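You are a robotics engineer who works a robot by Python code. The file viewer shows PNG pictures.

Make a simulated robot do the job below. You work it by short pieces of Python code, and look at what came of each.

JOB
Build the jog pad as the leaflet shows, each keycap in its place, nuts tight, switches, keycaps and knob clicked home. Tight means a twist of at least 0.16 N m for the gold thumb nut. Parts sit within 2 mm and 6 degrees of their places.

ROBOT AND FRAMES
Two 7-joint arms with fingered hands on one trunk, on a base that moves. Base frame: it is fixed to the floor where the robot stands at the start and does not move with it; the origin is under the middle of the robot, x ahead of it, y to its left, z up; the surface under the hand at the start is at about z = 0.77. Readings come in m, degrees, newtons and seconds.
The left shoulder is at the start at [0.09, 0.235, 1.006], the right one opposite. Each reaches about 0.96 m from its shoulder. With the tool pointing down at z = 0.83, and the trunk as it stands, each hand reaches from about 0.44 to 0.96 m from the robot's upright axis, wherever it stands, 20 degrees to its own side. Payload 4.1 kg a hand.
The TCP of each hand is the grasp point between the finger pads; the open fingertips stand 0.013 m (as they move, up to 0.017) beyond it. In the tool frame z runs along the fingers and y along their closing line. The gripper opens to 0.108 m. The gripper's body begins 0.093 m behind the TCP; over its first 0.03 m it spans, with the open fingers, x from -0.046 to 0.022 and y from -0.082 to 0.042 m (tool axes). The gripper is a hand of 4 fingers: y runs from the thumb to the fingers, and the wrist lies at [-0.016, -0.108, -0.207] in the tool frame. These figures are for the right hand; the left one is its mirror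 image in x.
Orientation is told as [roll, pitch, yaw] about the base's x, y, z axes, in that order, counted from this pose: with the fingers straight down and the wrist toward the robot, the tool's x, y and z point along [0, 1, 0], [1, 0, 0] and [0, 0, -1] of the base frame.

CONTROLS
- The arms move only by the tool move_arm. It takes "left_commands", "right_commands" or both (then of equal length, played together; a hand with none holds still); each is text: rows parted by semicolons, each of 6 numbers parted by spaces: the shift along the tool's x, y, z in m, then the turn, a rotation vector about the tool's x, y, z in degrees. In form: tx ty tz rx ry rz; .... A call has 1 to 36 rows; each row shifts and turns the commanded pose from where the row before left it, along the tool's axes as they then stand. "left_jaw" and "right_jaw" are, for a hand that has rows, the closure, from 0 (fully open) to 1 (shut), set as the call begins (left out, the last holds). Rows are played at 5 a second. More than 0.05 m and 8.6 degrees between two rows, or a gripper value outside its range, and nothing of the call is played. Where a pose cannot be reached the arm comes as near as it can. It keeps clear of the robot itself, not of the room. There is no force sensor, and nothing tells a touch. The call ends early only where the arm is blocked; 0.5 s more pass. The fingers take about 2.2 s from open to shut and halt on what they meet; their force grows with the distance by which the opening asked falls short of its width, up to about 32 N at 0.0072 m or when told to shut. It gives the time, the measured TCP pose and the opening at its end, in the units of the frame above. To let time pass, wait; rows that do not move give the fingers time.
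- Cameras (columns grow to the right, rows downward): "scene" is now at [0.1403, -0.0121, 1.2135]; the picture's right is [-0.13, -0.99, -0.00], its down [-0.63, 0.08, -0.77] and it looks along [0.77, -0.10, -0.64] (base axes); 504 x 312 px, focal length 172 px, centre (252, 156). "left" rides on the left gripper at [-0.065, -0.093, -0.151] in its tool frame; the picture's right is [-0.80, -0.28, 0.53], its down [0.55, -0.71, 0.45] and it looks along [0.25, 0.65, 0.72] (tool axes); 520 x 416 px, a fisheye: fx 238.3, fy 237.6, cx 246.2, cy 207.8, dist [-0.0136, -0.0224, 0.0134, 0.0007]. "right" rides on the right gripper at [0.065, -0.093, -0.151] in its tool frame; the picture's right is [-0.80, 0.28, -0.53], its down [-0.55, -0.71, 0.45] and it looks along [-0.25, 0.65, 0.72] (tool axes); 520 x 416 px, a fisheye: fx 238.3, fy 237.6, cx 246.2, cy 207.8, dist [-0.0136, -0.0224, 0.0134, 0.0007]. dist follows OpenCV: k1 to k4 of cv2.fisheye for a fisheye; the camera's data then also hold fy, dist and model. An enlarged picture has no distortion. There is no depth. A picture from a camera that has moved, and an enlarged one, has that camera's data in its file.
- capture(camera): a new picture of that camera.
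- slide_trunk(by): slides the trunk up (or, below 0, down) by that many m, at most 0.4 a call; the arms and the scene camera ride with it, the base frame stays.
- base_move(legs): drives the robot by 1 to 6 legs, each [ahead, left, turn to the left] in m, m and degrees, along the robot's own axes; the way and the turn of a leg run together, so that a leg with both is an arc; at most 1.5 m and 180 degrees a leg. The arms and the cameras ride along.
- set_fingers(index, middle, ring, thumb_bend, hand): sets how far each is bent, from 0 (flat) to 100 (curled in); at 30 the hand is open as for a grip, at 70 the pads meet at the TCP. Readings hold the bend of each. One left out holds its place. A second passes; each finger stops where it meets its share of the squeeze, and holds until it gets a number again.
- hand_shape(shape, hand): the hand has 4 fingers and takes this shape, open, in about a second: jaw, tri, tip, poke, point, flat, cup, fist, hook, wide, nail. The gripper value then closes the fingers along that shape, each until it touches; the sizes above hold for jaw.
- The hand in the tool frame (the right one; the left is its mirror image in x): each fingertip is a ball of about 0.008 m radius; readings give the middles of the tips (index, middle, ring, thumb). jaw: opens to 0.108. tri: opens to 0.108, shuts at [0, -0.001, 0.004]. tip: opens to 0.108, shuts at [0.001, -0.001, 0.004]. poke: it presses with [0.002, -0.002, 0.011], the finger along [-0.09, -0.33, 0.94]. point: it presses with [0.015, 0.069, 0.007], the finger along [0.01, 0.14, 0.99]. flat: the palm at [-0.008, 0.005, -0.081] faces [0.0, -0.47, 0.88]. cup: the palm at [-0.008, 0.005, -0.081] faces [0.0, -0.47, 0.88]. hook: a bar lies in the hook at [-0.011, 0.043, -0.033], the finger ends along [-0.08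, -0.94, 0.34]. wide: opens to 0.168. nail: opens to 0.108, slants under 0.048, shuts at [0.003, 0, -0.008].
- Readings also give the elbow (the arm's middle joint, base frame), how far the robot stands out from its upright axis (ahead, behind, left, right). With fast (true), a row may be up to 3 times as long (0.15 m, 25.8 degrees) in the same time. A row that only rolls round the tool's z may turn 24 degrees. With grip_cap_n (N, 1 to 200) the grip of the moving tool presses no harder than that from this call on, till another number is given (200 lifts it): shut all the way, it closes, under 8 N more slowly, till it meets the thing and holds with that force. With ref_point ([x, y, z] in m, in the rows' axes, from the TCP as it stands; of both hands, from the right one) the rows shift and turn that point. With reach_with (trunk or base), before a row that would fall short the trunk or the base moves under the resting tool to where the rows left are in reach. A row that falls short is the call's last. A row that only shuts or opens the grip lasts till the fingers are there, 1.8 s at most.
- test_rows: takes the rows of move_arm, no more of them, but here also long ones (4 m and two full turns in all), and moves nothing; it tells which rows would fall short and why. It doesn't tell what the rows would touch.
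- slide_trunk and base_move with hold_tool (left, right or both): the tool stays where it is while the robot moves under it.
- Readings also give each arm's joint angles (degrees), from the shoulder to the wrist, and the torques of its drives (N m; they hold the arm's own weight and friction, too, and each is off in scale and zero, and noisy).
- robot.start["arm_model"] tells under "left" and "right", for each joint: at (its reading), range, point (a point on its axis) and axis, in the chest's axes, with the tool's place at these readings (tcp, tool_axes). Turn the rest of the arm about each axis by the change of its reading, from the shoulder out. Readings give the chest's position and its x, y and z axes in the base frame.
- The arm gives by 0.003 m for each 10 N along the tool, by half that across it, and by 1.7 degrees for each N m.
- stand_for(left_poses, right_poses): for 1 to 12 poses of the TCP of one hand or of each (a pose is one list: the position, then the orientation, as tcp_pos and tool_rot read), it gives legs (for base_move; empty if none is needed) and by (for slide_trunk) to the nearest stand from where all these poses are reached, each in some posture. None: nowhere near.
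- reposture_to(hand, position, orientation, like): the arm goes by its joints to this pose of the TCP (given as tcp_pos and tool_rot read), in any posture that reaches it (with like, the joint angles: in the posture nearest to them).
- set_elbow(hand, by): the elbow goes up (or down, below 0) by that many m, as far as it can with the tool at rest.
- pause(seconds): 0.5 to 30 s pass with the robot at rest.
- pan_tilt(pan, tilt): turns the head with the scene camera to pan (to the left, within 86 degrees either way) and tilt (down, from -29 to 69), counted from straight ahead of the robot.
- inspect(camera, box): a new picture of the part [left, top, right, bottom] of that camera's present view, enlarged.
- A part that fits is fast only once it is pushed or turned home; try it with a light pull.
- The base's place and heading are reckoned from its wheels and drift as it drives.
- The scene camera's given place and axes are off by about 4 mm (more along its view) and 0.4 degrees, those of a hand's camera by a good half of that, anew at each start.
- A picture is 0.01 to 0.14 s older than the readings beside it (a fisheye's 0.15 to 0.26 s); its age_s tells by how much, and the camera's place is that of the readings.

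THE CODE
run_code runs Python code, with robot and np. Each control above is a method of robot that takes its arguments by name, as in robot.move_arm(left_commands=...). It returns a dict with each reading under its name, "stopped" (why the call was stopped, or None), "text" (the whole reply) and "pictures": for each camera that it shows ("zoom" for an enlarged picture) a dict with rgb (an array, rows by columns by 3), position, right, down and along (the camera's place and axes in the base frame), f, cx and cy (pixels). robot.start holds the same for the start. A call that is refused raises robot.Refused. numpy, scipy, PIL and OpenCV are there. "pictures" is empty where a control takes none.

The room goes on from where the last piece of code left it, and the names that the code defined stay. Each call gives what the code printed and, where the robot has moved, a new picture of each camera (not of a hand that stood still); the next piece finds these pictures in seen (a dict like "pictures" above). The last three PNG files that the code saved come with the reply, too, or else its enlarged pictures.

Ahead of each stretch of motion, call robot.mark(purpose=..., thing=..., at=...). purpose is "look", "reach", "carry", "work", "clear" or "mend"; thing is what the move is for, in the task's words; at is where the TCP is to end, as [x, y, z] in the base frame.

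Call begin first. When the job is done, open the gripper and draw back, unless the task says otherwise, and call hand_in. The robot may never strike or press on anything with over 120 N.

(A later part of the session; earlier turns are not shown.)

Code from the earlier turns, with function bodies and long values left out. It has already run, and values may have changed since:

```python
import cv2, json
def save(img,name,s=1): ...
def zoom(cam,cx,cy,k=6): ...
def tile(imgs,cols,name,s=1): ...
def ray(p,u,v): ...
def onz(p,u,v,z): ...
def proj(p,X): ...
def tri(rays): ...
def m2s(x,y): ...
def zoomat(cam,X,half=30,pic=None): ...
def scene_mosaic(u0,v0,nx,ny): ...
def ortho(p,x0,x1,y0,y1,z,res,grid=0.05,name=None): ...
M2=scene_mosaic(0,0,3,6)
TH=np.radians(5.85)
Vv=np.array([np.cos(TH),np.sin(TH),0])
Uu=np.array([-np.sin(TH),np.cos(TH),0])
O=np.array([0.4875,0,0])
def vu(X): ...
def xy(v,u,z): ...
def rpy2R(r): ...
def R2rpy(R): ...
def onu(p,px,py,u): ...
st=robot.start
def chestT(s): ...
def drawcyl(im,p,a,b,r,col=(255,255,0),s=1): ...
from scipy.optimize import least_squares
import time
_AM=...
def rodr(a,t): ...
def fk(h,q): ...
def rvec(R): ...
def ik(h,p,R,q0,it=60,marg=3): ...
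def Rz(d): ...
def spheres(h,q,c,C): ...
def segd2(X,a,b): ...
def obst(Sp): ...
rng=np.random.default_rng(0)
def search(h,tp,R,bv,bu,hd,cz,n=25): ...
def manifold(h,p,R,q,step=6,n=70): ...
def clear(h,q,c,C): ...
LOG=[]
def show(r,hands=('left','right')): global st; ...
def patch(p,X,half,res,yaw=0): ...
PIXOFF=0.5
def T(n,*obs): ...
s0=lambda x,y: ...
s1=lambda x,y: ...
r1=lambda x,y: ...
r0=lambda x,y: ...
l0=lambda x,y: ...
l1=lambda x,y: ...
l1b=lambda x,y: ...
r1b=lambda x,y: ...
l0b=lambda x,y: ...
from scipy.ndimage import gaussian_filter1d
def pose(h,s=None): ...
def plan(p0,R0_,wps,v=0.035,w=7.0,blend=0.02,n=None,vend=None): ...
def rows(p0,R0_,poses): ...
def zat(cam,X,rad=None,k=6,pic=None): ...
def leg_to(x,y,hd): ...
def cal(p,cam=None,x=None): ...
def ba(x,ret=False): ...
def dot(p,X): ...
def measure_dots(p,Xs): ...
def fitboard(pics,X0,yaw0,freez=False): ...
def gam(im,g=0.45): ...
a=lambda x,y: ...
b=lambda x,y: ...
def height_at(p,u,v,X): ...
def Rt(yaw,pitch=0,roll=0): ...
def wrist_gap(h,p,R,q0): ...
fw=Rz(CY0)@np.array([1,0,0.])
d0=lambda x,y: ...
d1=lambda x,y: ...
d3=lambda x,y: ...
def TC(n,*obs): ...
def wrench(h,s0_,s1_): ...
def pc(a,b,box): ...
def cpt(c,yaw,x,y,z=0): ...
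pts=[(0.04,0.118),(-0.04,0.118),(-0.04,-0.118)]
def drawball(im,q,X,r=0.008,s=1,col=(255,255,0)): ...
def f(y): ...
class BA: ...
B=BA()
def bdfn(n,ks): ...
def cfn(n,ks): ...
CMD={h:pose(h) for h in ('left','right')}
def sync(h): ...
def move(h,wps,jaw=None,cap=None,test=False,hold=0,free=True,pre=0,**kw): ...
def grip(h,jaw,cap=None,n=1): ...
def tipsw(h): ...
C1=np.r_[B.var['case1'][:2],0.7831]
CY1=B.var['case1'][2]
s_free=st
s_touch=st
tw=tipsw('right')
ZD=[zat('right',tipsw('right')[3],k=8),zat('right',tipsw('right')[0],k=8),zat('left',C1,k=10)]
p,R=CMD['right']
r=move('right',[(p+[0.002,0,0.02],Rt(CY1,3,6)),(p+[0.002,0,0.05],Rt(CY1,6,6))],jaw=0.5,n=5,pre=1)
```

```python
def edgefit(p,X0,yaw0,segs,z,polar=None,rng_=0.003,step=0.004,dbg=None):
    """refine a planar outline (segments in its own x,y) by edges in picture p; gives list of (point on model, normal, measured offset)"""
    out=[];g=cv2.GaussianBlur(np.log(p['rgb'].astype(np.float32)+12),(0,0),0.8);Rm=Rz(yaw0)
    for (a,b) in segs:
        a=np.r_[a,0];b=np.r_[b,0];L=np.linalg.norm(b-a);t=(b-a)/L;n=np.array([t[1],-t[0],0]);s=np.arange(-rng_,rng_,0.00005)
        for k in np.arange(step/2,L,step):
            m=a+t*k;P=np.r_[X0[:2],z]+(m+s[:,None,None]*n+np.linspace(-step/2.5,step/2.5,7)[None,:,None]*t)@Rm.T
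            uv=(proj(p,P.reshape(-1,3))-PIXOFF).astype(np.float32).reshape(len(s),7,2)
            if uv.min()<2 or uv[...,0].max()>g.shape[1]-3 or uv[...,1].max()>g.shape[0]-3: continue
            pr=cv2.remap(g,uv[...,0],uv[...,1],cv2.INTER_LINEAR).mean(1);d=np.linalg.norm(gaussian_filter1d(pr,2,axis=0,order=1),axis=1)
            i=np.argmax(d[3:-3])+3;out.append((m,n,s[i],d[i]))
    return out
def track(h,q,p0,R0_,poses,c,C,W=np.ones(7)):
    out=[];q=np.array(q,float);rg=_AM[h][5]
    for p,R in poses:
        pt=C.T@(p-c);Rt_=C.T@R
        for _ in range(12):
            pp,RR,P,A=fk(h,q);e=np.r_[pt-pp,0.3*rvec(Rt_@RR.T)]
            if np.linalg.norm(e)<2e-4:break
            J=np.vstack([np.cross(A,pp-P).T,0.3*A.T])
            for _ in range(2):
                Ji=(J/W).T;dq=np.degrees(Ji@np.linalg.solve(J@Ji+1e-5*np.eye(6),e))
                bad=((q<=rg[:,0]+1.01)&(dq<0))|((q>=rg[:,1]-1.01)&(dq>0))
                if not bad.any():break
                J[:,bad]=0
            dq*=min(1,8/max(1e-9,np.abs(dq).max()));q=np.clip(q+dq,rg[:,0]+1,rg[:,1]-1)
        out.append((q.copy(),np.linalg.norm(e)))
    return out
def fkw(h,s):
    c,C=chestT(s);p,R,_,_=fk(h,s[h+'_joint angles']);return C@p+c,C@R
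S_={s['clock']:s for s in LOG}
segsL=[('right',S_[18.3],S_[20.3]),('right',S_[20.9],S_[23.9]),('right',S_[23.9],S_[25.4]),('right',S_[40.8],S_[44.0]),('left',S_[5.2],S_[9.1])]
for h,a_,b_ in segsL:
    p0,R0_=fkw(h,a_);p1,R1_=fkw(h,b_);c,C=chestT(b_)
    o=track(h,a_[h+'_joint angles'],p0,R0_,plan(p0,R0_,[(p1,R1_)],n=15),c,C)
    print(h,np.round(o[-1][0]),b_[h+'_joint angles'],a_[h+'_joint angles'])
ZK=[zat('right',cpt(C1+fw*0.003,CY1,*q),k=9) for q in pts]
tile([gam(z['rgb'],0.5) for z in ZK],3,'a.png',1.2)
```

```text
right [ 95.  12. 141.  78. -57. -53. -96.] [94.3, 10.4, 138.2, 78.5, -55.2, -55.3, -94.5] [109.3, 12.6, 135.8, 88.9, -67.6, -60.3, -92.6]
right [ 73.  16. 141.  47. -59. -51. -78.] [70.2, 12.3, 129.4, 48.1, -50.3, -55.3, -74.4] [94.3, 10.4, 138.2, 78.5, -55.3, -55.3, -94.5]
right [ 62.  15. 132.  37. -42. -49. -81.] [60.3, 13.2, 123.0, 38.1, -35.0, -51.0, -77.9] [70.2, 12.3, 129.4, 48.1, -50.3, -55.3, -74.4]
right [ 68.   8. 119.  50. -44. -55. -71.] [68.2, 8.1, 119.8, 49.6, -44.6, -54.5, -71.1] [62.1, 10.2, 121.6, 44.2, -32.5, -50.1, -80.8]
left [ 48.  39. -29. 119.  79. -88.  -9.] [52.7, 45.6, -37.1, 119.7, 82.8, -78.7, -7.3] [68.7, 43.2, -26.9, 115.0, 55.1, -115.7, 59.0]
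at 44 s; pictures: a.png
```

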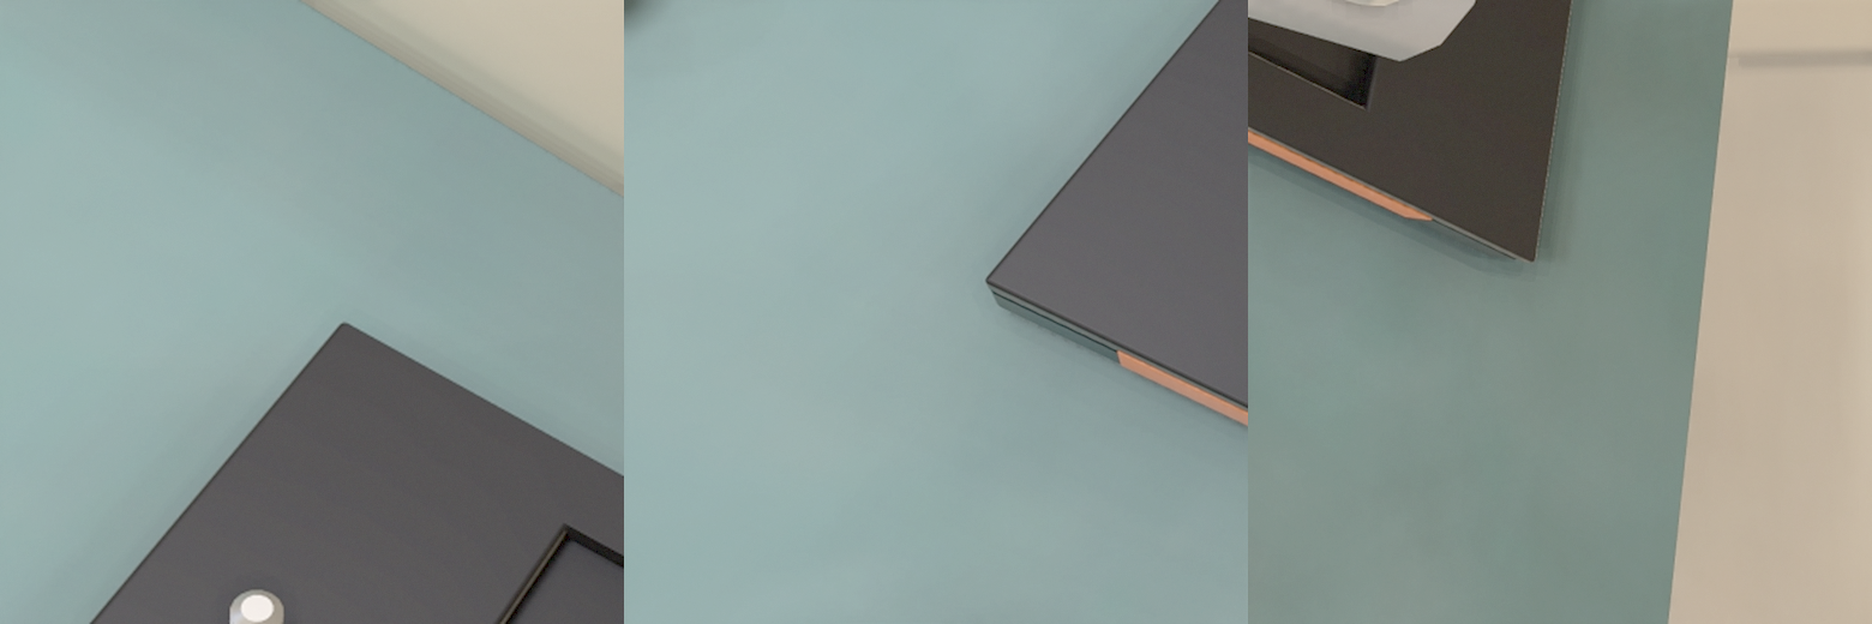

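```python
ob2=[(cal(ZK[0]),344/1.2,321.5/1.2),(cal(ZK[1]),(985-624)/1.2,281/1.2),(cal(ZK[2]),(1536-1248)/1.2,262/1.2)]
def f(y): return np.concatenate([(proj(q,cpt(y[:3],y[3],*pt))[0]-[u,v])/q['f']*200 for (q,u,v),pt in zip(ob2,pts)])
s=least_squares(f,np.r_[C1,CY1],x_scale=[.001,.001,.001,1]);print(s.x,vu(s.x[:3]),s.fun)
CASE=s.x[:3].copy();CY=s.x[3];CASE[2]=0.7831
HS=np.array([(0,0,-0.0,0.012),(0,0.045,-0.035,0.014),(-0.02,0.055,-0.03,0.014),(-0.035,0.06,-0.025,0.014),(0,-0.035,-0.04,0.016),(-0.013,0.015,-0.085,0.035),(-0.013,-0.02,-0.11,0.036),(-0.016,-0.055,-0.14,0.036),(-0.016,-0.08,-0.17,0.037),(0.068,-0.098,-0.158,0.024)])
_t=np.linspace(0,6.283,16,endpoint=False)[:,None]
def body(h,q,c,C):
    p,R,P,A=fk(h,q);P=P@C.T+c;A=A@C.T;p=C@p+c;R=C@R
    W=P[5];d=np.sign((P[4]-W)@A[5])*A[5];F=W+0.065*d;L=[]
    def seg(a,b,r,n):
        for t in np.linspace(0,1,n): L.append((*(a+(b-a)*t),r))
    seg(P[2],P[3],0.055,6);seg(P[3]-0.03*A[3],P[3]+0.03*A[3],0.052,2);seg(P[3],P[4],0.047,3);seg(P[4],F,0.04,9);L.append((*(F+0.02*d),0.027))
    e1=np.cross(d,[0.1,0.2,1.]);e1/=np.linalg.norm(e1);e2=np.cross(d,e1)
    ring=np.vstack([W+s*d+r*(np.cos(_t)*e1+np.sin(_t)*e2) for s,r in [(-0.037,0.025),(-0.03,0.04),(0,0.04),(0.03,0.04)]])
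    H=HS.copy();H[:,0]*=(1 if h=='right' else -1)
    return np.array(L),np.c_[ring,np.full(len(ring),0.001)],np.c_[p+H[:,:3]@R.T,H[:,3]]
def envd(Sp,table=True):
    X=Sp[:,:3]-O;v=X@Vv;u=X@Uu;z=X[:,2];vz=np.stack([v,z],1)
    def ext(d,u0,u1): return np.hypot(d,np.maximum(0,np.maximum(u0-u,u-u1)))
    g=segd2(vz,(0.268,0.77),(0.205,0.983));ins=(z<0.983)&(v<0.268-0.296*(z-0.77))&(v>0.09+0.53*(z-0.77));g=np.where(ins,0,g)
    D=dict(leaf=ext(segd2(vz,(0.093,0.77),(0.236,1.036)),-0.708,-0.289)-0.002,g1=ext(g,-0.38,-0.374),g2=ext(g,-0.626,-0.62),back=0.507-v,right=u+0.92,chart=ext(segd2(vz,(0.42,0.77),(0.49,1.09)),-0.11,0.38))
    if table:D['table']=np.hypot(np.maximum(0,z-0.81),np.maximum(0,-v))
    k=min(D,key=lambda k:(D[k]-Sp[:,3]).min());return round(float((D[k]-Sp[:,3]).min()),3),k
def clr(h,q,c,C):
    a,w,hd=body(h,q,c,C);return envd(a),envd(w),envd(hd,False)
def cmin(h,q,c,C): return min(x[0] for x in clr(h,q,c,C))
T0=np.degrees(TH)
def stand(bv,bu,hd,cz): return xy(bv,bu,cz),Rz(T0+hd)
def best(h,p,R,c,C,q0,lim=22):
    q,ok=ik(h,C.T@(p-c),C.T@R,q0)
    if not ok: return None
    M=manifold(h,C.T@(p-c),C.T@R,q,12,16);rg=_AM[h][5]
    return [(np.round(q).astype(int).tolist(),clr(h,q,c,C)) for q in M[::4]]
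kp=lambda x,y,z=0.795:np.r_[cpt(CASE,CY,x,y)[:2],z]
for sd in [(-0.25,-0.38,-15,1.25),(-0.25,-0.42,0,1.25),(-0.25,-0.33,-25,1.3)]:
    c,C=stand(*sd);print('---',sd)
    for n,p in (('key',kp(0.015,-0.03)),('nutR',kp(0,-0.103))):
        o=best('left',p,Rt(CY-90),c,C,[70,10,-50,60,60,-60,0])
        print(n);[print('  ',*x) for x in (o or [])]
```

```text
[ 0.9549 -0.5503  0.7842  8.1816] [ 0.4089 -0.595   0.7842] [ 0.0188 -0.1044  0.0155  0.0801 -0.0371  0.0053]
--- (-0.25, -0.38, -15, 1.25)
key
   [57, -20, 29, 43, 6, -75, -66] ((-0.04, 'leaf'), (0.021, 'back'), (0.031, 'back'))
   [51, -9, -6, 49, 32, -72, -51] ((-0.044, 'leaf'), (0.019, 'back'), (0.031, 'back'))
   [53, 5, -38, 54, 59, -62, -37] ((-0.041, 'leaf'), (0.021, 'back'), (0.031, 'back'))
   [64, 15, -70, 57, 85, -44, -29] ((-0.002, 'leaf'), (0.023, 'back'), (0.031, 'back'))
   [77, 16, -97, 56, 116, -29, -34] ((0.059, 'leaf'), (0.021, 'back'), (0.031, 'back'))
   [86, 11, -115, 48, 153, -26, -55] ((0.066, 'back'), (0.019, 'back'), (0.031, 'back'))
nutR
   [75, -12, -47, 6, 86, -49, -58] ((0.016, 'leaf'), (0.032, 'back'), (0.043, 'back'))
   [74, -13, -13, 7, 52, -51, -59] ((0.008, 'leaf'), (0.032, 'back'), (0.043, 'back'))
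   [71, -16, 13, 14, 25, -55, -59] ((-0.005, 'leaf'), (0.032, 'back'), (0.043, 'back'))
   [63, -11, -20, 28, 47, -58, -48] ((-0.034, 'leaf'), (0.031, 'back'), (0.043, 'back'))
   [66, -2, -54, 35, 76, -50, -38] ((-0.013, 'leaf'), (0.033, 'back'), (0.043, 'back'))
   [75, 1, -84, 34, 109, -39, -40] ((0.03, 'leaf'), (0.032, 'back'), (0.043, 'back'))
   [81, -4, -107, 23, 145, -38, -54] ((0.048, 'leaf'), (0.031, 'back'), (0.043, 'back'))
   [79, -10, -102, 9, 143, -45, -59] ((0.031, 'leaf'), (0.032, 'back'), (0.043, 'back'))
   [76, -11, -69, 7, 109, -47, -59] ((0.02, 'leaf'), (0.032, 'back'), (0.043, 'back'))
--- (-0.25, -0.42, 0, 1.25)
key
nutR
--- (-0.25, -0.33, -25, 1.3)
key
   [70, -17, 87, 30, -32, -60, -81] ((0.026, 'leaf'), (0.026, 'back'), (0.031, 'back'))
   [60, -16, 50, 36, -6, -66, -71] ((-0.009, 'leaf'), (0.023, 'back'), (0.031, 'back'))
   [50, -10, 14, 43, 20, -67, -58] ((-0.036, 'leaf'), (0.02, 'back'), (0.031, 'back'))
   [47, 3, -20, 48, 45, -61, -43] ((-0.034, 'leaf'), (0.02, 'back'), (0.031, 'back'))
   [53, 15, -53, 53, 70, -47, -31] ((-0.003, 'leaf'), (0.022, 'back'), (0.031, 'back'))
   [66, 21, -85, 54, 98, -30, -27] ((0.052, 'leaf'), (0.024, 'back'), (0.031, 'back'))
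   [76, 18, -107, 49, 133, -22, -43] ((0.077, 'back'), (0.02, 'back'), (0.031, 'back'))
nutR
at 44 s; pictures: none, as the robot has not moved
```

```python
def ik3(h,p,R,q0,q3,it=40):
    q=np.array(q0,float);q[2]=q3;rg=_AM[h][5]
    for _ in range(it):
        pp,RR,P,A=fk(h,q);e=np.r_[p-pp,0.3*rvec(R@RR.T)]
        if np.linalg.norm(e)<3e-4: return q,True
        J=np.vstack([np.cross(A,pp-P).T,0.3*A.T]);J[:,2]=0
        dq=np.degrees(J.T@np.linalg.solve(J@J.T+1e-4*np.eye(6),e));dq*=min(1,15/max(1e-9,np.abs(dq).max()))
        q=np.clip(q+dq,rg[:,0]+2,rg[:,1]-2)
    return q,False
def ev(h,p,R,c,C,q3,q0):
    q,ok=ik3(h,C.T@(p-c),C.T@R,q0,q3)
    if not ok: return None,q
    a,w,hd=clr(h,q,c,C);return min(a[0],w[0]),q
QL=[75,15,-100,55,115,-30,-35];QR=[65,10,120,50,-40,-55,-80]
t=time.time()
for bv in (-0.225,):
  for cz in (1.25,1.39):
    for hd in (-35,-20,-5,10):
      for bu in (-0.45,-0.35,-0.25,-0.15):
        c,C=stand(bv,bu,hd,cz);o=[]
        for h,p,R,q3,q0 in [('left',kp(0.015,-0.03),Rt(CY-90),-105,QL),('left',kp(0,-0.103),Rt(CY-90),-105,QL),('left',xy(0.29,0.39,0.785),Rt(T0+45),-100,[60,70,-100,60,60,-30,90]),('right',kp(-0.015,0.06),Rt(CY),120,QR),('right',kp(0,-0.103),Rt(CY),120,QR),('right',kp(0,-0.06),Rt(CY-90),120,[65,10,120,50,-40,-30,-20])]:
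            m,q=ev(h,p,R,c,C,q3,q0);o.append('   -    ' if m is None else '%6.3f/%2d'%(m,q[3]))
        print(bv,cz,'%4d'%hd,bu,' | '.join(o))
print(time.time()-t)
```

```text
-0.225 1.25  -35 -0.45  0.026/97 |  0.037/91 |    -     |    -     |    -     |    -    
-0.225 1.25  -35 -0.35  0.027/86 |  0.040/77 |    -     |    -     |    -     |    -    
-0.225 1.25  -35 -0.25  0.031/68 |  0.038/47 |    -     |    -     |  0.009/32 |    -    
-0.225 1.25  -35 -0.15    -     |    -     |    -     |    -     |    -     |    -    
-0.225 1.25  -20 -0.45  0.028/84 |  0.041/76 |  0.112/58 |    -     |    -     |    -    
-0.225 1.25  -20 -0.35  0.026/67 |  0.035/49 |    -     |    -     |    -     |    -    
-0.225 1.25  -20 -0.25    -     |    -     |  0.135/92 |    -     |  0.027/58 |    -    
-0.225 1.25  -20 -0.15    -     |    -     |  0.126/109 |    -     |  0.025/41 | -0.015/37
-0.225 1.25   -5 -0.45  0.020/59 |  0.031/44 |  0.103/56 |    -     |    -     |    -    
-0.225 1.25   -5 -0.35    -     |    -     |  0.112/77 |    -     |  0.028/83 |    -    
-0.225 1.25   -5 -0.25    -     |    -     |  0.113/95 |    -     |  0.027/74 | -0.008/63
-0.225 1.25   -5 -0.15    -     |    -     |  0.114/108 |  0.007/85 |  0.027/60 |  0.003/57
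-0.225 1.25   10 -0.45    -     |    -     |  0.108/49 |    -     |  0.023/99 |    -    
-0.225 1.25   10 -0.35    -     |    -     |  0.103/74 |    -     |  0.024/94 |    -    
-0.225 1.25   10 -0.25    -     |    -     |  0.106/90 |  0.007/102 |  0.020/85 |  0.005/76
-0.225 1.25   10 -0.15    -     |    -     |  0.108/102 |  0.007/96 |  0.017/70 | -0.001/69
-0.225 1.39  -35 -0.45  0.031/76 |  0.042/69 |    -     |    -     |    -     |    -    
-0.225 1.39  -35 -0.35  0.026/62 |  0.032/42 |    -     |    -     |    -     |    -    
-0.225 1.39  -35 -0.25    -     |    -     |    -     |    -     |    -     |    -    
-0.225 1.39  -35 -0.15    -     |    -     |    -     |    -     |    -     |    -    
-0.225 1.39  -20 -0.45  0.019/54 |  0.031/37 |    -     |    -     |    -     |    -    
-0.225 1.39  -20 -0.35    -     |    -     |    -     |    -     |  0.028/40 |    -    
-0.225 1.39  -20 -0.25    -     |    -     |    -     |    -     |  0.029/25 |    -    
-0.225 1.39  -20 -0.15    -     |    -     |  0.132/87 |  0.007/45 |    -     |    -    
-0.225 1.39   -5 -0.45    -     |    -     |    -     |    -     |    -     |    -    
-0.225 1.39   -5 -0.35    -     |    -     |    -     |    -     |  0.027/62 |    -    
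-0.225 1.39   -5 -0.25    -     |    -     |  0.120/70 |    -     |  0.026/52 |  0.008/38
-0.225 1.39   -5 -0.15    -     |    -     |  0.118/85 |  0.007/65 |  0.028/30 |  0.008/28
-0.225 1.39   10 -0.45    -     |    -     |    -     |    -     |  0.027/80 |    -    
-0.225 1.39   10 -0.35    -     |    -     |  0.104/42 |    -     |  0.026/76 |  0.012/56
-0.225 1.39   10 -0.25    -     |    -     |  0.109/65 |  0.007/84 |  0.026/65 |  0.021/54
-0.225 1.39   10 -0.15    -     |    -     |  0.111/78 |  0.007/77 |  0.026/48 |  0.023/46
2.2649669647216797
at 44 s; pictures: none, as the robot has not moved
```

```python
def sim(h,wps,q=None,start=None,cC=None,every=2,quiet=False,**kw):
    c,C=cC or chestT(st);p0,R0_=start or CMD[h];q=np.array(st[h+'_joint angles']) if q is None else q
    off=np.array([0.0025,0.0007,-0.0036]) if cC is None else np.zeros(3)
    ps=plan(p0,R0_,wps,**kw);o=track(h,q,p0,R0_,ps,c+off,C);worst=(9,)
    for i,((qq,e),(p,R)) in enumerate(zip(o,ps)):
        cl=clr(h,qq,c+off,C);m=min(cl)
        if m[0]<worst[0]: worst=(m[0],m[1],cl.index(m),i)
        if not quiet and (i%every==0 or i==len(o)-1): print(i,np.round(vu(p),3),np.round(qq).astype(int),cl,'' if e<1e-3 else 'SHORT %.3f'%e)
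    print('rows',len(ps),'worst',worst,'end',np.round(o[-1][0]).astype(int),'short' if max(e for _,e in o)>1e-3 else '')
    return o[-1][0],ps[-1]
BD=np.r_[B.var['bd1'][:2],0.786];BY=B.var['bd1'][2]
ENC=cpt(BD,BY,0,-0.075);print(vu(ENC))
wp=[(xy(0.40,-0.40,0.875),Rt(7,4,0)),(xy(0.33,-0.21,0.875),None),(ENC+[0,0,0.07],Rt(BY))]
q,e=sim('right',wp,blend=0.08)
q,e=sim('right',[(ENC+[0,0,0.012],Rt(BY))],q,e)
```

```text
[ 0.0895 -0.1798  0.786 ]
0 [ 0.406 -0.575  0.849] [ 69   6 120  53 -44 -55 -72] ((0.091, 'leaf'), (0.041, 'leaf'), (0.024, 'back')) 
2 [ 0.404 -0.514  0.858] [ 74  -3 122  63 -43 -53 -74] ((0.096, 'back'), (0.041, 'leaf'), (0.026, 'back')) 
4 [ 0.401 -0.447  0.868] [ 78 -13 123  71 -42 -49 -73] ((0.1, 'leaf'), (0.041, 'leaf'), (0.03, 'back')) 
6 [ 0.39  -0.38   0.874] [ 82 -22 125  77 -42 -44 -71] ((0.095, 'leaf'), (0.033, 'leaf'), (0.04, 'leaf')) 
8 [ 0.369 -0.315  0.875] [ 94 -22 146  82 -40 -35 -84] ((0.083, 'leaf'), (0.017, 'leaf'), (0.025, 'leaf')) 
10 [ 0.342 -0.252  0.875] [ 93 -22 146  78 -42 -37 -80] ((0.08, 'leaf'), (0.014, 'leaf'), (0.029, 'leaf')) SHORT 0.052
12 [ 0.292 -0.209  0.872] [ 90 -22 146  80 -39 -44 -83] ((0.055, 'leaf'), (-0.003, 'leaf'), (0.012, 'leaf')) SHORT 0.104
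14 [ 0.225 -0.197  0.867] [ 88 -22 146  90 -31 -57 -93] ((0.003, 'leaf'), (-0.002, 'leaf'), (-0.033, 'leaf')) SHORT 0.142
16 [ 0.157 -0.188  0.861] [  83  -22  146  101  -23  -72 -103] ((0.017, 'leaf'), (0.042, 'leaf'), (-0.021, 'g1')) SHORT 0.172
18 [ 0.1   -0.181  0.857] [  78  -22  146  110  -18  -86 -109] ((0.079, 'leaf'), (0.104, 'leaf'), (-0.034, 'leaf')) SHORT 0.193
19 [ 0.089 -0.18   0.856] [  77  -22  146  112  -17  -88 -111] ((0.091, 'leaf'), (0.115, 'leaf'), (-0.023, 'leaf')) SHORT 0.196
rows 20 worst (-0.034, 'leaf', 2, 18) end [  77  -22  146  112  -17  -88 -111] short
0 [ 0.089 -0.18   0.845] [  75  -22  146  109  -16  -86 -111] ((0.081, 'leaf'), (0.106, 'leaf'), (-0.032, 'leaf')) SHORT 0.194
2 [ 0.089 -0.18   0.806] [  69  -22  146   99  -12  -79 -112] ((0.05, 'leaf'), (0.075, 'leaf'), (-0.025, 'leaf')) SHORT 0.186
3 [ 0.089 -0.18   0.798] [  68  -22  146   97  -11  -77 -113] ((0.045, 'leaf'), (0.069, 'leaf'), (-0.03, 'leaf')) SHORT 0.184
rows 4 worst (-0.032, 'leaf', 2, 0) end [  68  -22  146   97  -11  -77 -113] short
at 44 s; pictures: none, as the robot has not moved
```

```python
PL=xy(0.1765,-0.1190,0.7865);PLY=T0+1.2
def fam(h,p,R,c,C,n=30,thr=0.015):
    rg=_AM[h][5];found=[]
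    for k in range(n):
        q,ok=ik(h,C.T@(p-c),C.T@R,rng.uniform(rg[:,0],rg[:,1])*0.85,40,marg=12)
        if ok:
            m=cmin(h,q,c,C)
            if m>thr and all(np.abs(q-f).max()>25 for f,_ in found): found.append((q,m))
    return found
back=[(kp(0,0,0.87),Rt(CY,4)),(xy(0.40,-0.30,0.89),None),(xy(0.30,-0.15,0.88),None),(PL+[0,0,0.06],Rt(PLY)),(PL+[0,0,0.004],None)]
def trk(h,q,start,wps,c,C,**kw):
    ps=plan(*start,wps,**kw);o=track(h,q,*start,ps,c,C);rg=_AM[h][5];Q=np.array([x[0] for x in o])
    return max(x[1] for x in o),min(cmin(h,x[0],c,C) for x in o),np.minimum(Q-rg[:,0],rg[:,1]-Q)[:,[0,1,2,4,5,6]].min(),Q
t=time.time()
for h,sd in [('left',(-0.225,-0.45,-20,1.25)),('left',(-0.225,-0.45,-30,1.3)),('left',(-0.225,-0.40,-35,1.39)),('right',(-0.275,-0.145,0,1.39)),('right',(-0.225,-0.2,0,1.39)),('right',(-0.225,-0.2,15,1.39)),('right',(-0.225,-0.15,10,1.3))]:
    c,C=stand(*sd);start=(kp(0,0,0.797),Rt(CY));print(h,sd)
    for q,m in fam(h,*start,c,C,40):
        e,mm,lim,Q=trk(h,q,start,back,c,C,blend=0.06)
        if e<0.002: print('   ',np.round(q).astype(int),m,'path',mm,'lim',round(lim),np.round(Q[-1]).astype(int))
print(time.time()-t)
```

```text
left (-0.225, -0.45, -20, 1.25)
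    [  99   15 -135   78 -114   44  -52] 0.021 path -0.009 lim 1 [ -44   69    3  132 -163   50 -114]
    [  61   31  -73   84 -149   80  -87] 0.016 path -0.009 lim 1 [ -44   69    3  132 -163   50 -114]
left (-0.225, -0.45, -30, 1.3)
    [  58   41  -81   87 -149   75  -75] 0.02 path -0.009 lim 1 [ -56   47   13  125 -163   41 -130]
    [  83   32 -120   84 -131   57  -51] 0.021 path -0.009 lim 1 [ -56   47   13  125 -163   41 -130]
left (-0.225, -0.4, -35, 1.39)
    [  56   33  -87   69 -150   66  -70] 0.02 path -0.009 lim 1 [ -50   21   15  113 -163   36 -154]
    [  78   19 -135   65 -122   45  -44] 0.022 path -0.009 lim 1 [ -50   21   15  113 -163   36 -154]
right (-0.275, -0.145, 0, 1.39)
    [  66   40 -135   42 -136   -7  -84] 0.021 path 0.017 lim 1 [  74    6 -121   88 -151   66  -47]
right (-0.225, -0.2, 0, 1.39)
    [  61   52 -110   65 -152   13  -90] 0.022 path 0.018 lim 7 [  64    4 -110   88 -157   77  -57]
    [  44   55  -80   61 -125   16 -140] 0.018 path 0.018 lim 1 [  57    7 -102   89 -163   80  -66]
right (-0.225, -0.2, 15, 1.39)
    [  19   68  -56   72 -136   18 -132] 0.023 path 0.018 lim 1 [  55   19 -102   98 -163   86  -55]
    [  32   71  -77   75 -152   17 -104] 0.021 path 0.018 lim 1 [  55   19 -102   98 -163   86  -55]
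right (-0.225, -0.15, 10, 1.3)
    [  52   78  -97   78 -131   11 -118] 0.021 path 0.006 lim 4 [  60   26  -98  115 -160   94  -60]
4.736599445343018
at 44 s; pictures: none, as the robot has not moved
```

```python
t=time.time();res=[]
for bv in (-0.235,-0.215):
  for cz in (1.15,1.25,1.33):
    for hd in (-32,-26,-20,-14):
      for bu in (-0.36,-0.32,-0.28,-0.24):
        c,C=stand(bv,bu,hd,cz);o=[]
        for h,p,R,q3,q0 in [('left',kp(0.015,-0.03),Rt(CY-90),-108,QL),('left',kp(0,-0.103),Rt(CY-80),-108,QL),('right',kp(0,0,0.797),Rt(CY,1),124,QR),('left',xy(0.29,0.39,0.785),Rt(T0+20),-70,[40,80,-70,80,60,-50,90])]:
            m,q=ev(h,p,R,c,C,q3,q0);o.append((m,q))
            if m is None: break
        if len(o)>=3 and o[2][0] is not None:
            print(bv,cz,hd,bu,[(m,np.round(q[[1,3,5]]).astype(int).tolist()) for m,q in o])
print(time.time()-t)
```

```text
2.7932467460632324
at 44 s; pictures: none, as the robot has not moved
```

```python
for bv,cz in ((-0.22,1.25),(-0.22,1.35)):
    for hd in (-26,-18,-10,-2):
      for bu in (-0.44,-0.38,-0.32,-0.26,-0.2):
        c,C=stand(bv,bu,hd,cz);o=[]
        for h,p,R,q3,q0 in [('left',kp(0,-0.06),Rt(CY-90),-108,QL),('right',kp(0,0,0.797),Rt(CY,1),126,QR),('left',xy(0.29,0.39,0.785),Rt(T0+20),-60,[20,80,-60,60,60,-50,90])]:
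            m,q=ev(h,p,R,c,C,q3,q0);o.append('%6s q2=%4d q4=%3d q7=%4d'%(m,q[1],q[3],q[6]))
        print(cz,'%4d'%hd,bu,' | '.join(o))
```

```text
1.25  -26 -0.44  0.041 q2=  41 q4= 89 q7=  16 |   None q2= -21 q4=121 q7= -68 |  0.103 q2=  80 q4= 38 q7=  84
1.25  -26 -0.38  0.042 q2=  32 q4= 80 q7=  11 |   None q2= -21 q4= 92 q7= -72 |  0.115 q2=  93 q4= 69 q7=  42
1.25  -26 -0.32  0.044 q2=  22 q4= 68 q7=  -1 |   None q2= -21 q4= 76 q7= -71 |   None q2= 101 q4= 67 q7= 170
1.25  -26 -0.26  0.039 q2=  10 q4= 48 q7= -23 |   None q2= -21 q4= 65 q7= -71 |   None q2= 102 q4= 74 q7= 170
1.25  -26 -0.2   None q2=  -2 q4= 25 q7= -40 |   None q2= -21 q4= 57 q7= -72 |   None q2= 103 q4= 87 q7= 170
1.25  -18 -0.44  0.044 q2=  28 q4= 80 q7=  -2 |   None q2= -21 q4=101 q7= -68 |  0.103 q2=  81 q4= 40 q7=  92
1.25  -18 -0.38  0.041 q2=  19 q4= 69 q7= -11 |   None q2= -21 q4= 88 q7= -71 |   0.12 q2=  93 q4= 72 q7=  33
1.25  -18 -0.32  0.037 q2=   7 q4= 51 q7= -28 |   None q2= -21 q4= 79 q7= -73 |   None q2=  94 q4= 70 q7= 143
1.25  -18 -0.26   None q2=  -5 q4= 27 q7= -43 |   None q2= -21 q4= 72 q7= -76 |   None q2= 100 q4= 76 q7= 170
1.25  -18 -0.2   None q2=  -9 q4= 25 q7= -44 |  0.023 q2= -18 q4= 67 q7= -79 |  0.135 q2= 100 q4= 90 q7= 169
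1.25  -10 -0.44  0.038 q2=  15 q4= 68 q7= -25 |   None q2= -21 q4= 96 q7= -68 |  0.133 q2=  82 q4= 43 q7= -39
1.25  -10 -0.38  0.035 q2=   4 q4= 52 q7= -36 |   None q2= -21 q4= 89 q7= -72 |   None q2=  88 q4= 69 q7=  67
1.25  -10 -0.32   None q2= -16 q4= 11 q7= -56 |   None q2= -21 q4= 84 q7= -77 |   None q2=  90 q4= 70 q7= 133
1.25  -10 -0.26   None q2= -12 q4= 29 q7= -45 |  0.023 q2= -20 q4= 80 q7= -81 |   0.12 q2=  93 q4= 81 q7= 146
1.25  -10 -0.2   None q2= -14 q4= 27 q7= -46 |  0.023 q2= -12 q4= 76 q7= -84 |   0.11 q2=  93 q4= 95 q7= 126
1.25   -2 -0.44  0.033 q2=   1 q4= 50 q7= -46 |   None q2= -21 q4= 96 q7= -70 |  0.136 q2=  77 q4= 47 q7= -20
1.25   -2 -0.38   None q2= -15 q4= 20 q7= -57 |   None q2= -21 q4= 92 q7= -75 |   0.12 q2=  83 q4= 71 q7=  33
1.25   -2 -0.32   None q2= -21 q4=  6 q7= -60 |   None q2= -21 q4= 90 q7= -81 |  0.104 q2=  85 q4= 80 q7=  74
1.25   -2 -0.26   None q2= -21 q4=  4 q7= -55 |  0.023 q2= -14 q4= 87 q7= -86 |  0.103 q2=  86 q4= 89 q7=  90
1.25   -2 -0.2   None q2= -16 q4= 30 q7= -42 |  0.024 q2=  -6 q4= 83 q7= -89 |  0.103 q2=  85 q4= 98 q7=  95
1.35  -26 -0.44  0.045 q2=  32 q4= 74 q7=   1 |   None q2= -21 q4=102 q7= -78 |   None q2=  65 q4= 21 q7=  91
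1.35  -26 -0.38  0.041 q2=  22 q4= 63 q7= -13 |   None q2= -21 q4= 70 q7= -74 |  0.108 q2=  74 q4= 46 q7=  58
1.35  -26 -0.32  0.034 q2=   9 q4= 42 q7= -39 |   None q2= -21 q4= 54 q7= -70 |   None q2=  85 q4= 55 q7= 170
1.35  -26 -0.26   None q2=   0 q4= 25 q7= -52 |   None q2= -21 q4= 44 q7= -68 |   None q2=  87 q4= 61 q7= 170
1.35  -26 -0.2   None q2=  -3 q4= 25 q7= -52 |  0.024 q2= -16 q4= 38 q7= -68 |   None q2=  86 q4= 73 q7= 170
1.35  -18 -0.44  0.036 q2=  18 q4= 62 q7= -29 |   None q2= -21 q4= 82 q7= -75 |   None q2=  60 q4=  7 q7= 101
1.35  -18 -0.38  0.033 q2=   6 q4= 43 q7= -46 |   None q2= -21 q4= 69 q7= -74 |  0.107 q2=  74 q4= 48 q7=  63
1.35  -18 -0.32   None q2=  -4 q4= 25 q7= -56 |   None q2= -21 q4= 61 q7= -76 |  0.134 q2=  83 q4= 66 q7= -29
1.35  -18 -0.26   None q2=  -7 q4= 25 q7= -55 |   None q2= -21 q4= 56 q7= -78 |   None q2=  85 q4= 62 q7= 170
1.35  -18 -0.2   None q2= -10 q4= 25 q7= -55 |  0.023 q2= -13 q4= 51 q7= -79 |  0.131 q2=  83 q4= 75 q7= 163
1.35  -10 -0.44  0.033 q2=   3 q4= 41 q7= -55 |   None q2= -21 q4= 79 q7= -74 |   None q2=  60 q4=  4 q7= -61
1.35  -10 -0.38   None q2=  -7 q4= 25 q7= -61 |   None q2= -21 q4= 73 q7= -77 |  0.103 q2=  69 q4= 40 q7=  93
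1.35  -10 -0.32   None q2= -11 q4= 25 q7= -59 |   None q2= -21 q4= 69 q7= -81 |   None q2=  75 q4= 60 q7=  90
1.35  -10 -0.26   None q2= -14 q4= 25 q7= -58 |  0.023 q2= -17 q4= 66 q7= -84 |   None q2=  78 q4= 63 q7= 169
1.35  -10 -0.2   None q2= -14 q4= 25 q7= -57 |  0.023 q2=  -9 q4= 62 q7= -86 |   0.11 q2=  78 q4= 80 q7= 126
1.35   -2 -0.44   None q2= -11 q4= 22 q7= -67 |   None q2= -21 q4= 81 q7= -75 |   None q2=  58 q4= 12 q7= -55
1.35   -2 -0.38   None q2= -12 q4= 28 q7= -62 |   None q2= -21 q4= 79 q7= -80 |  0.141 q2=  68 q4= 51 q7=   1
1.35   -2 -0.32   None q2= -15 q4= 27 q7= -60 |  0.023 q2= -19 q4= 77 q7= -85 |  0.105 q2=  70 q4= 63 q7=  70
1.35   -2 -0.26   None q2= -15 q4= 26 q7= -59 |  0.023 q2= -12 q4= 75 q7= -88 |  0.103 q2=  72 q4= 72 q7=  92
1.35   -2 -0.2   None q2= -15 q4= 26 q7= -58 |  0.024 q2=  -4 q4= 70 q7= -90 |  0.103 q2=  72 q4= 82 q7=  97
at 44 s; pictures: none, as the robot has not moved
```

```python
for sd in [(-0.22,-0.42,-22,1.27)]:
    c,C=stand(*sd);print(sd)
    for nm,yy in (('L',0.103),('R',-0.103)):
      for q3 in (-90,-110):
        p=kp(0,yy,0.80);q0,ok=ik3('left',C.T@(p-c),C.T@Rt(CY-85),QL,q3);print(nm,q3,ok,np.round(q0))
        for sg in (1,-1):
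            ps=[(p,Rt(CY-85+sg*a)) for a in range(5,71 if sg>0 else 46,5)];o=track('left',q0,p,None,ps,c,C)
            print('   ',[(-85+sg*5*(i+1),min(clr('left',q,c,C)),'S' if e>1e-3 else '') for i,(q,e) in enumerate(o) if i%2==0],np.round(o[-1][0]))
    p=kp(0,-0.06,0.795);q0,ok=ik3('left',C.T@(p-c),C.T@Rt(CY-90),QL,-105)
    out_=[(kp(0,-0.06,0.87),None),(xy(0.39,-0.25,0.89),None)]
    for nm,v,u,yw in [('enc',0.0895,-0.18,-92),('swA',0.29,0.39,-10),('nut2',0.06,0.30,-20),('greenp',0.09,0.34,-30),('swD',0.267,0.085,-45),('ydot',0.04,-0.36,-70),('swR',0.045,-0.70,-70),('redp',0.24,-0.257,-80)]:
        wp=out_+([(xy(0.12,-0.15,0.9),None)] if u<-0.3 else [])+[(xy(v,u,0.88),Rt(T0+yw)),(xy(v,u,0.79),None)]
        start=(p,Rt(CY-90));ps=plan(*start,wp,blend=0.06);o=track('left',q0,*start,ps,c,C)
        print(nm,len(ps),'short %.3f'%max(e for _,e in o),min(min(clr('left',q,c,C)[:2]) for q,_ in o),np.round(o[-1][0]),np.round(vu(C@fk('left',o[-1][0])[2][3]+c),2))
```

```text
(-0.22, -0.42, -22, 1.27)
L -90 True [ 57.  54. -90. 100.  63. -24.   8.]
    [(-80, (0.041, 'back'), ''), (-70, (0.032, 'leaf'), ''), (-60, (0.02, 'leaf'), ''), (-50, (0.011, 'leaf'), ''), (-40, (0.004, 'leaf'), ''), (-30, (-0.004, 'leaf'), ''), (-20, (-0.008, 'leaf'), '')] [ 33.  38. -62. 104.  10. -77.  81.]
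    [(-90, (0.05, 'back'), ''), (-100, (0.026, 'back'), ''), (-110, (0.005, 'back'), ''), (-120, (-0.012, 'back'), ''), (-130, (-0.027, 'back'), '')] [ 62.  45. -81.  80. 117. -53. -77.]
L -110 True [  69.   53. -110.   99.   50.  -10.   29.]
    [(-80, (0.041, 'back'), ''), (-70, (0.033, 'back'), ''), (-60, (0.027, 'back'), ''), (-50, (0.017, 'leaf'), ''), (-40, (0.01, 'leaf'), ''), (-30, (0.002, 'leaf'), ''), (-20, (-0.003, 'leaf'), '')] [ 40.  43. -73. 105.  13. -74.  90.]
    [(-90, (0.046, 'back'), ''), (-100, (0.025, 'back'), ''), (-110, (0.004, 'back'), ''), (-120, (-0.013, 'back'), ''), (-130, (-0.025, 'back'), '')] [  86.   36. -146.   73.   22.   42.   40.]
R -90 True [ 67.  27. -90.  75.  71. -28.   8.]
    [(-80, (0.033, 'back'), ''), (-70, (0.018, 'leaf'), ''), (-60, (-0.004, 'leaf'), ''), (-50, (-0.024, 'leaf'), ''), (-40, (-0.042, 'leaf'), ''), (-30, (-0.053, 'leaf'), ''), (-20, (-0.049, 'leaf'), '')] [ 52.  14. -72.  74.  17. -74.  87.]
    [(-90, (0.041, 'back'), ''), (-100, (0.019, 'back'), ''), (-110, (-0.003, 'back'), ''), (-120, (-0.021, 'back'), ''), (-130, (-0.036, 'back'), '')] [ 69.   9. -69.  33. 111. -66. -83.]
R -110 True [  77.   25. -110.   75.   76.  -14.   19.]
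    [(-80, (0.033, 'back'), ''), (-70, (0.025, 'back'), ''), (-60, (0.018, 'back'), ''), (-50, (0.014, 'back'), ''), (-40, (-0.0, 'leaf'), ''), (-30, (-0.014, 'leaf'), ''), (-20, (-0.026, 'leaf'), '')] [ 58.  17. -82.  75.  23. -72.  95.]
    [(-90, (0.042, 'back'), ''), (-100, (0.018, 'back'), ''), (-110, (-0.003, 'back'), ''), (-120, (-0.021, 'back'), ''), (-130, (-0.036, 'back'), '')] [ 70.   9. -73.  32. 116. -64. -84.]
enc 26 short 0.000 (0.044, 'back') [-13.  91. -65. 131.  -2.  -4.  23.] [0.05 0.14 1.25]
swA 36 short 0.025 (0.03, 'leaf') [   4.   72. -135.   22.   89.   66.   67.] [0.06 0.11 1.13]
nut2 36 short 0.000 (0.034, 'leaf') [-53.  45.  34.  55. -55.  59.  81.] [-0.22  0.11  1.12]
greenp 37 short 0.000 (0.039, 'leaf') [-44.  57.  17.  34. -39.  69.  65.] [-0.13  0.13  1.13]
swD 28 short 0.000 (0.039, 'leaf') [-44.  82. -16.  87.  -7.  24.  63.] [-0.03  0.16  1.24]
ydot 32 short 0.032 (0.045, 'back') [  53.   52. -143.  136.  -41.  -66.  103.] [ 0.27 -0.08  1.13]
swR 41 short 0.027 (0.045, 'back') [  87.    2. -131.  112.    8.  -58.  127.] [ 0.25 -0.47  1.22]
redp 22 short 0.000 (0.045, 'back') [ 24.  85. -84. 124.  16. -11.  31.] [0.15 0.09 1.22]
at 44 s; pictures: none, as the robot has not moved
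```

```python
for bv,cz in ((-0.22,1.15),(-0.22,1.28),(-0.22,1.39)):
    for hd in (-60,-48,-36):
      for bu in (-0.45,-0.38,-0.31):
        c,C=stand(bv,bu,hd,cz);o=[]
        for p in (kp(-0.015,0.06),kp(0,-0.06)):
            q=np.array([60,30,-70,70,80,-40,0.]);s_=''
            for q3 in (-100,-80,-60,-40,-20):
                m,q2=ev('left',p,Rt(CY-90),c,C,q3,q)
                if m is not None and q2[5]<0:q=q2;s_+='%4d'%(m*1000)
                else:s_+='   -'
            o.append(s_+' q4=%3d'%q[3])
        sh=C@np.array([0.085,0.238,0.01])+c
        o.append('%.2f %.2f'%(np.linalg.norm(xy(0.25,0.30,0.99)-sh),np.linalg.norm(xy(0.06,0.25,0.99)-sh)))
        print(cz,'%4d'%hd,bu,' | '.join(o))
```

```text
1.15  -60 -0.45    -   -   -   -   - q4= 70 |   33  35  38  40  18 q4=122 | 0.76 0.68
1.15  -60 -0.38   57  53  54  56  60 q4=127 |   34  36  39  27  -5 q4=116 | 0.69 0.61
1.15  -60 -0.31   53  54  56  59  61 q4=123 |   34  36  39  26   9 q4=108 | 0.63 0.54
1.15  -48 -0.45   57  59  61  63  56 q4=126 |   37  39  36  -1 -24 q4=115 | 0.72 0.63
1.15  -48 -0.38   55  59  60  62  61 q4=123 |   36  39  32  10 -12 q4=108 | 0.65 0.56
1.15  -48 -0.31   54  58  60  62  37 q4=117 |   36  39  41  27  -1 q4= 98 | 0.59 0.50
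1.15  -36 -0.45   60  62  61  55  47 q4=120 |   40  42   9 -10 -38 q4=106 | 0.68 0.59
1.15  -36 -0.38   59  61  63  60   6 q4=115 |   39  41  22   6 -26 q4= 97 | 0.62 0.52
1.15  -36 -0.31   58  60  62  60 -11 q4=107 |   40  42  38  23 -23 q4= 85 | 0.56 0.46
1.28  -60 -0.45    -   -   -  57  58 q4=116 |    -  34  37  42  29 q4=109 | 0.80 0.72
1.28  -60 -0.38    -   -  53  60  56 q4=114 |    -  34  39  43  10 q4=103 | 0.74 0.66
1.28  -60 -0.31    -  53  56  61  56 q4=110 |   34  35  40  44   5 q4= 95 | 0.68 0.60
1.28  -48 -0.45    -  55  61  55  27 q4=113 |   33  39  43  30 -23 q4=102 | 0.76 0.68
1.28  -48 -0.38   55  56  61  56  33 q4=109 |   34  39  43  22 -19 q4= 94 | 0.70 0.61
1.28  -48 -0.31   53  57  61  58  38 q4=103 |   35  40  44  21 -26 q4= 84 | 0.64 0.55
1.28  -36 -0.45   57  63  53  29   6 q4=106 |   39  43  34  -9 -56 q4= 92 | 0.73 0.64
1.28  -36 -0.38   56  62  56  35   9 q4=101 |   39  43  31 -10 -56 q4= 83 | 0.67 0.58
1.28  -36 -0.31   56  61  58  39   8 q4= 93 |   41  45  22 -18 -47 q4= 70 | 0.61 0.52
1.39  -60 -0.45    -   -   -  59  47 q4=101 |    -   -  40  44  12 q4= 92 | 0.84 0.77
1.39  -60 -0.38    -   -  55  59  35 q4= 98 |    -  33  41  44  -7 q4= 86 | 0.79 0.71
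1.39  -60 -0.31    -   -  59  59  28 q4= 94 |    -  36  43  43 -15 q4= 77 | 0.73 0.66
1.39  -48 -0.45    -  53  59  47   2 q4= 97 |    -  40  44  21 -27 q4= 85 | 0.81 0.73
1.39  -48 -0.38    -  57  60  40  -4 q4= 93 |   33  41  44   9 -32 q4= 77 | 0.75 0.67
1.39  -48 -0.31    -  59  60  36  -5 q4= 86 |   37  44  43   5 -25 q4= 65 | 0.70 0.62
1.39  -36 -0.45    -  58  48  13 -35 q4= 90 |   41  44  39  -2 -37 q4= 74 | 0.78 0.70
1.39  -36 -0.38   55  60  45   9 -34 q4= 84 |   44  43  33  -1 -36 q4= 63 | 0.72 0.64
1.39  -36 -0.31   58  59  42   8 -33 q4= 75 |   40  40  38  10 -15 q4= 46 | 0.67 0.59
at 44 s; pictures: none, as the robot has not moved
```

```python
for x_,y_ in ((328,1073),(70,1490),(560,1375),(700,1230)): print(vu(onz(M2,x_/.8,y_/.8,0)))
for bv,bu,hd in [(-0.3,0.15,0),(-0.3,0.25,0),(-0.42,0.15,0),(-0.42,0.22,0),(-0.3,0.0,25),(-0.35,0.05,20),(-0.35,-0.1,40),(-0.4,-0.1,35),(-0.3,-0.14,55),(-0.38,-0.14,50)]:
    c,C=stand(bv,bu,hd,1.39);o=[]
    for p,R in ((ENC+[0,0,0.012],Rt(BY)),(ENC+[0,0,0.3],Rt(BY)),(PL,Rt(PLY))):
        q,ok=ik3('right',C.T@(p-c),C.T@R,[60,10,120,70,-30,-60,-80],120);o.append(str(np.round(q).astype(int)) if ok else 'no')
    print(bv,bu,hd,*o)
```

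```text
[0.6249 1.2149 0.    ]
[0.1191 1.2102 0.    ]
[0.1116 0.72   0.    ]
[0.2472 0.5939 0.    ]
-0.3 0.15 0 no no no
-0.3 0.25 0 [  53  -12  120  105   -5  -83 -103] [  89    3  120  132  -45 -101 -117] [  60  -17  120   96  -10  -70 -100]
-0.42 0.15 0 no [ 98 -21 120 124 -42 -82 -91] no
-0.42 0.22 0 [ 62 -12 120  91 -14 -67 -96] [ 95  -8 120 119 -45 -84 -98] [ 66 -14 120  77 -20 -53 -90]
-0.3 0.0 25 no no no
-0.35 0.05 20 no no no
-0.35 -0.1 40 no no no
-0.4 -0.1 35 no no no
-0.3 -0.14 55 no no no
-0.38 -0.14 50 no no no
at 44 s; pictures: none, as the robot has not moved
```

```python
def margin(h,q):
    rg=_AM[h][5];m=np.minimum(q-rg[:,0],rg[:,1]-q);return m.min()
def sols(h,p,R,c,C,n=24,thr=0.012,mg=15):
    rg=_AM[h][5];F=[]
    for k in range(n):
        q,ok=ik(h,C.T@(p-c),C.T@R,rng.uniform(rg[:,0],rg[:,1])*0.8,40,marg=mg)
        if ok and all(np.abs(q-f).max()>12 for f in F):
            F+=[x for x in manifold(h,C.T@(p-c),C.T@R,q,12,25)]
    out=[]
    for q in F:
        if margin(h,q)>=mg:
            a,w,hd=clr(h,q,c,C);m=min(a[0],w[0])
            if m>thr and all(np.abs(q-f).max()>14 for f,_ in out): out.append((q,m))
    return out
t=time.time()
for sd in [(-0.22,-0.28,-50,1.28),(-0.22,-0.33,-40,1.28),(-0.22,-0.28,-45,1.39),(-0.22,-0.25,-58,1.2)]:
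    c,C=stand(*sd);print(sd)
    for nm,p,R,th in (('place',kp(0,0,0.797),Rt(CY),0.012),('pick',PL+[0,0,0.004],Rt(PLY),0.0)):
        S=sols('left',p,R,c,C,thr=th)
        print('  ',nm,len(S));[print('      ',np.round(q).astype(int),m,round(margin('left',q))) for q,m in S[:40:max(1,len(S)//6)]]
print(time.time()-t)
```

```text
(-0.22, -0.28, -50, 1.28)
   place 5
       [  51   44  -66   82 -149   84  -75] 0.02 15
       [  61   45  -82   80 -140   78  -67] 0.02 24
       [  71   44  -99   79 -131   71  -59] 0.02 33
       [  80   40 -116   77 -122   62  -52] 0.021 31
       [  88   34 -132   76 -113   52  -47] 0.022 15
   pick 0
(-0.22, -0.33, -40, 1.28)
   place 4
       [  59   39  -76   80 -146   80  -74] 0.02 18
       [  69   38  -92   79 -137   73  -66] 0.02 27
       [  78   35 -108   77 -128   65  -58] 0.02 36
       [  86   30 -124   76 -118   56  -51] 0.021 23
   pick 0
(-0.22, -0.28, -45, 1.39)
   place 4
       [  54   29  -79   58 -149   68  -73] 0.021 15
       [  62   28  -96   55 -137   62  -65] 0.02 27
       [  69   24 -113   54 -125   55  -59] 0.02 34
       [  75   20 -130   52 -112   48  -54] 0.021 17
   pick 8
       [-49  -5   0 117 -24 -40  45] 0.12 17
       [-50   7  -8 115 -31 -43  63] 0.113 16
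       [-50  19 -16 114 -36 -47  80] 0.109 16
       [-47  32 -26 114 -38 -54  96] 0.109 19
       [-42  44 -37 115 -38 -61 111] 0.111 24
       [-29  59 -58 116 -35 -71 130] 0.117 28
       [-18  64 -75 116 -33 -76 141] 0.123 28
       [ -5  67 -91 117 -30 -81 150] 0.128 22
(-0.22, -0.25, -58, 1.2)
   place 6
       [  45   53  -49   92 -148   96  -80] 0.02 16
       [  55   57  -65   91 -140   89  -72] 0.02 24
       [  66   58  -83   90 -132   82  -65] 0.02 32
       [  77   57 -100   89 -125   75  -58] 0.02 39
       [  87   53 -117   88 -117   66  -52] 0.021 30
       [  82   57 -121  108   50  -71  148] 0.013 24
   pick 0
3.498512029647827
at 44 s; pictures: none, as the robot has not moved
```

```python
for sd in [(-0.275,-0.146,0,1.39),(-0.22,-0.146,0,1.39),(-0.22,-0.22,0,1.39),(-0.22,-0.2,20,1.39),(-0.22,-0.1,10,1.3)]:
    c,C=stand(*sd);print(sd)
    for nm,p,R,th in (('place',kp(0,0,0.797),Rt(CY),0.012),('pick',PL+[0,0,0.004],Rt(PLY),0.0)):
        S=sols('right',p,R,c,C,thr=th,mg=8,n=30)
        if nm=='pick': S=[s for s in S if s[0][6]<0 and s[0][5]>-20]
        else: S=[s for s in S if s[0][2]<0]
        print('  ',nm,len(S));[print('      ',np.round(q).astype(int),m,round(margin('right',q))) for q,m in S[:40:max(1,len(S)//6)]]
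```

```text
(-0.275, -0.146, 0, 1.39)
   place 3
       [  66   41 -135   42 -137   -7  -84] 0.021 12
       [  66   42 -128   45 -155   -3  -71] 0.022 9
       [  68   41 -136   57  154   10  -14] 0.014 10
   pick 3
       [  -9  -12  -20   98  156   58 -164] 0.108 8
       [  70    9 -117   88 -154   68  -53] 0.106 10
       [  83   -5 -135   86 -144   59  -32] 0.139 12
(-0.22, -0.146, 0, 1.39)
   place 5
       [  61   53 -114   61 -156    6  -85] 0.021 8
       [  59   54 -112   58 -140    4 -103] 0.021 24
       [  58   54 -112   56 -123    1 -120] 0.021 35
       [  59   54 -117   55 -106   -2 -134] 0.023 30
       [  63   51 -129   54  -90   -8 -140] 0.023 18
   pick 4
       [ -17  -11  -25  104  154   57 -163] 0.108 9
       [  -9    0  -34  104  156   65 -147] 0.106 8
       [  69    6 -119   94 -156   76  -47] 0.087 8
       [  83   -8 -135   92 -145   66  -27] 0.14 12
(-0.22, -0.22, 0, 1.39)
   place 3
       [  42   54  -75   65 -133   21 -135] 0.019 31
       [  50   54  -89   66 -138   18 -119] 0.021 26
       [  57   53 -101   67 -147   17 -102] 0.021 17
   pick 4
       [ -10  -12  -34   96  146   62 -148] 0.106 11
       [   5    0  -49   95  155   75 -128] 0.108 9
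       [  68   -1 -113   84 -153   76  -53] 0.079 11
       [  82  -13 -130   81 -138   64  -36] 0.138 10
(-0.22, -0.2, 20, 1.39)
   place 3
       [   5   69  -40   74 -136   19 -136] 0.02 28
       [  12   73  -53   76 -144   17 -120] 0.021 20
       [  20   75  -64   78 -154   17 -104] 0.021 10
   pick 4
       [  66   15 -117   98 -153   83  -36] 0.09 11
       [  79    1 -135   96 -141   72  -17] 0.142 12
       [ -19   -9  -20  109  148   62 -147] 0.106 14
       [  -7    8  -35  109  153   76 -126] 0.107 11
(-0.22, -0.1, 10, 1.3)
   place 5
       [  74   71 -137   87  156   17  -26] 0.026 8
       [  67   74 -133   70  -96  -10 -137] 0.023 14
       [  62   77 -120   70 -111   -4 -129] 0.022 27
       [  60   78 -114   72 -128    0 -114] 0.021 33
       [  61   78 -113   75 -144    3  -98] 0.021 20
   pick 3
       [  74   24 -116  119 -155   87  -40] 0.068 9
       [  83   14 -127  117 -150   81  -25] 0.125 14
       [  92    3 -137  116 -145   74  -11] 0.144 10
at 44 s; pictures: none, as the robot has not moved
```

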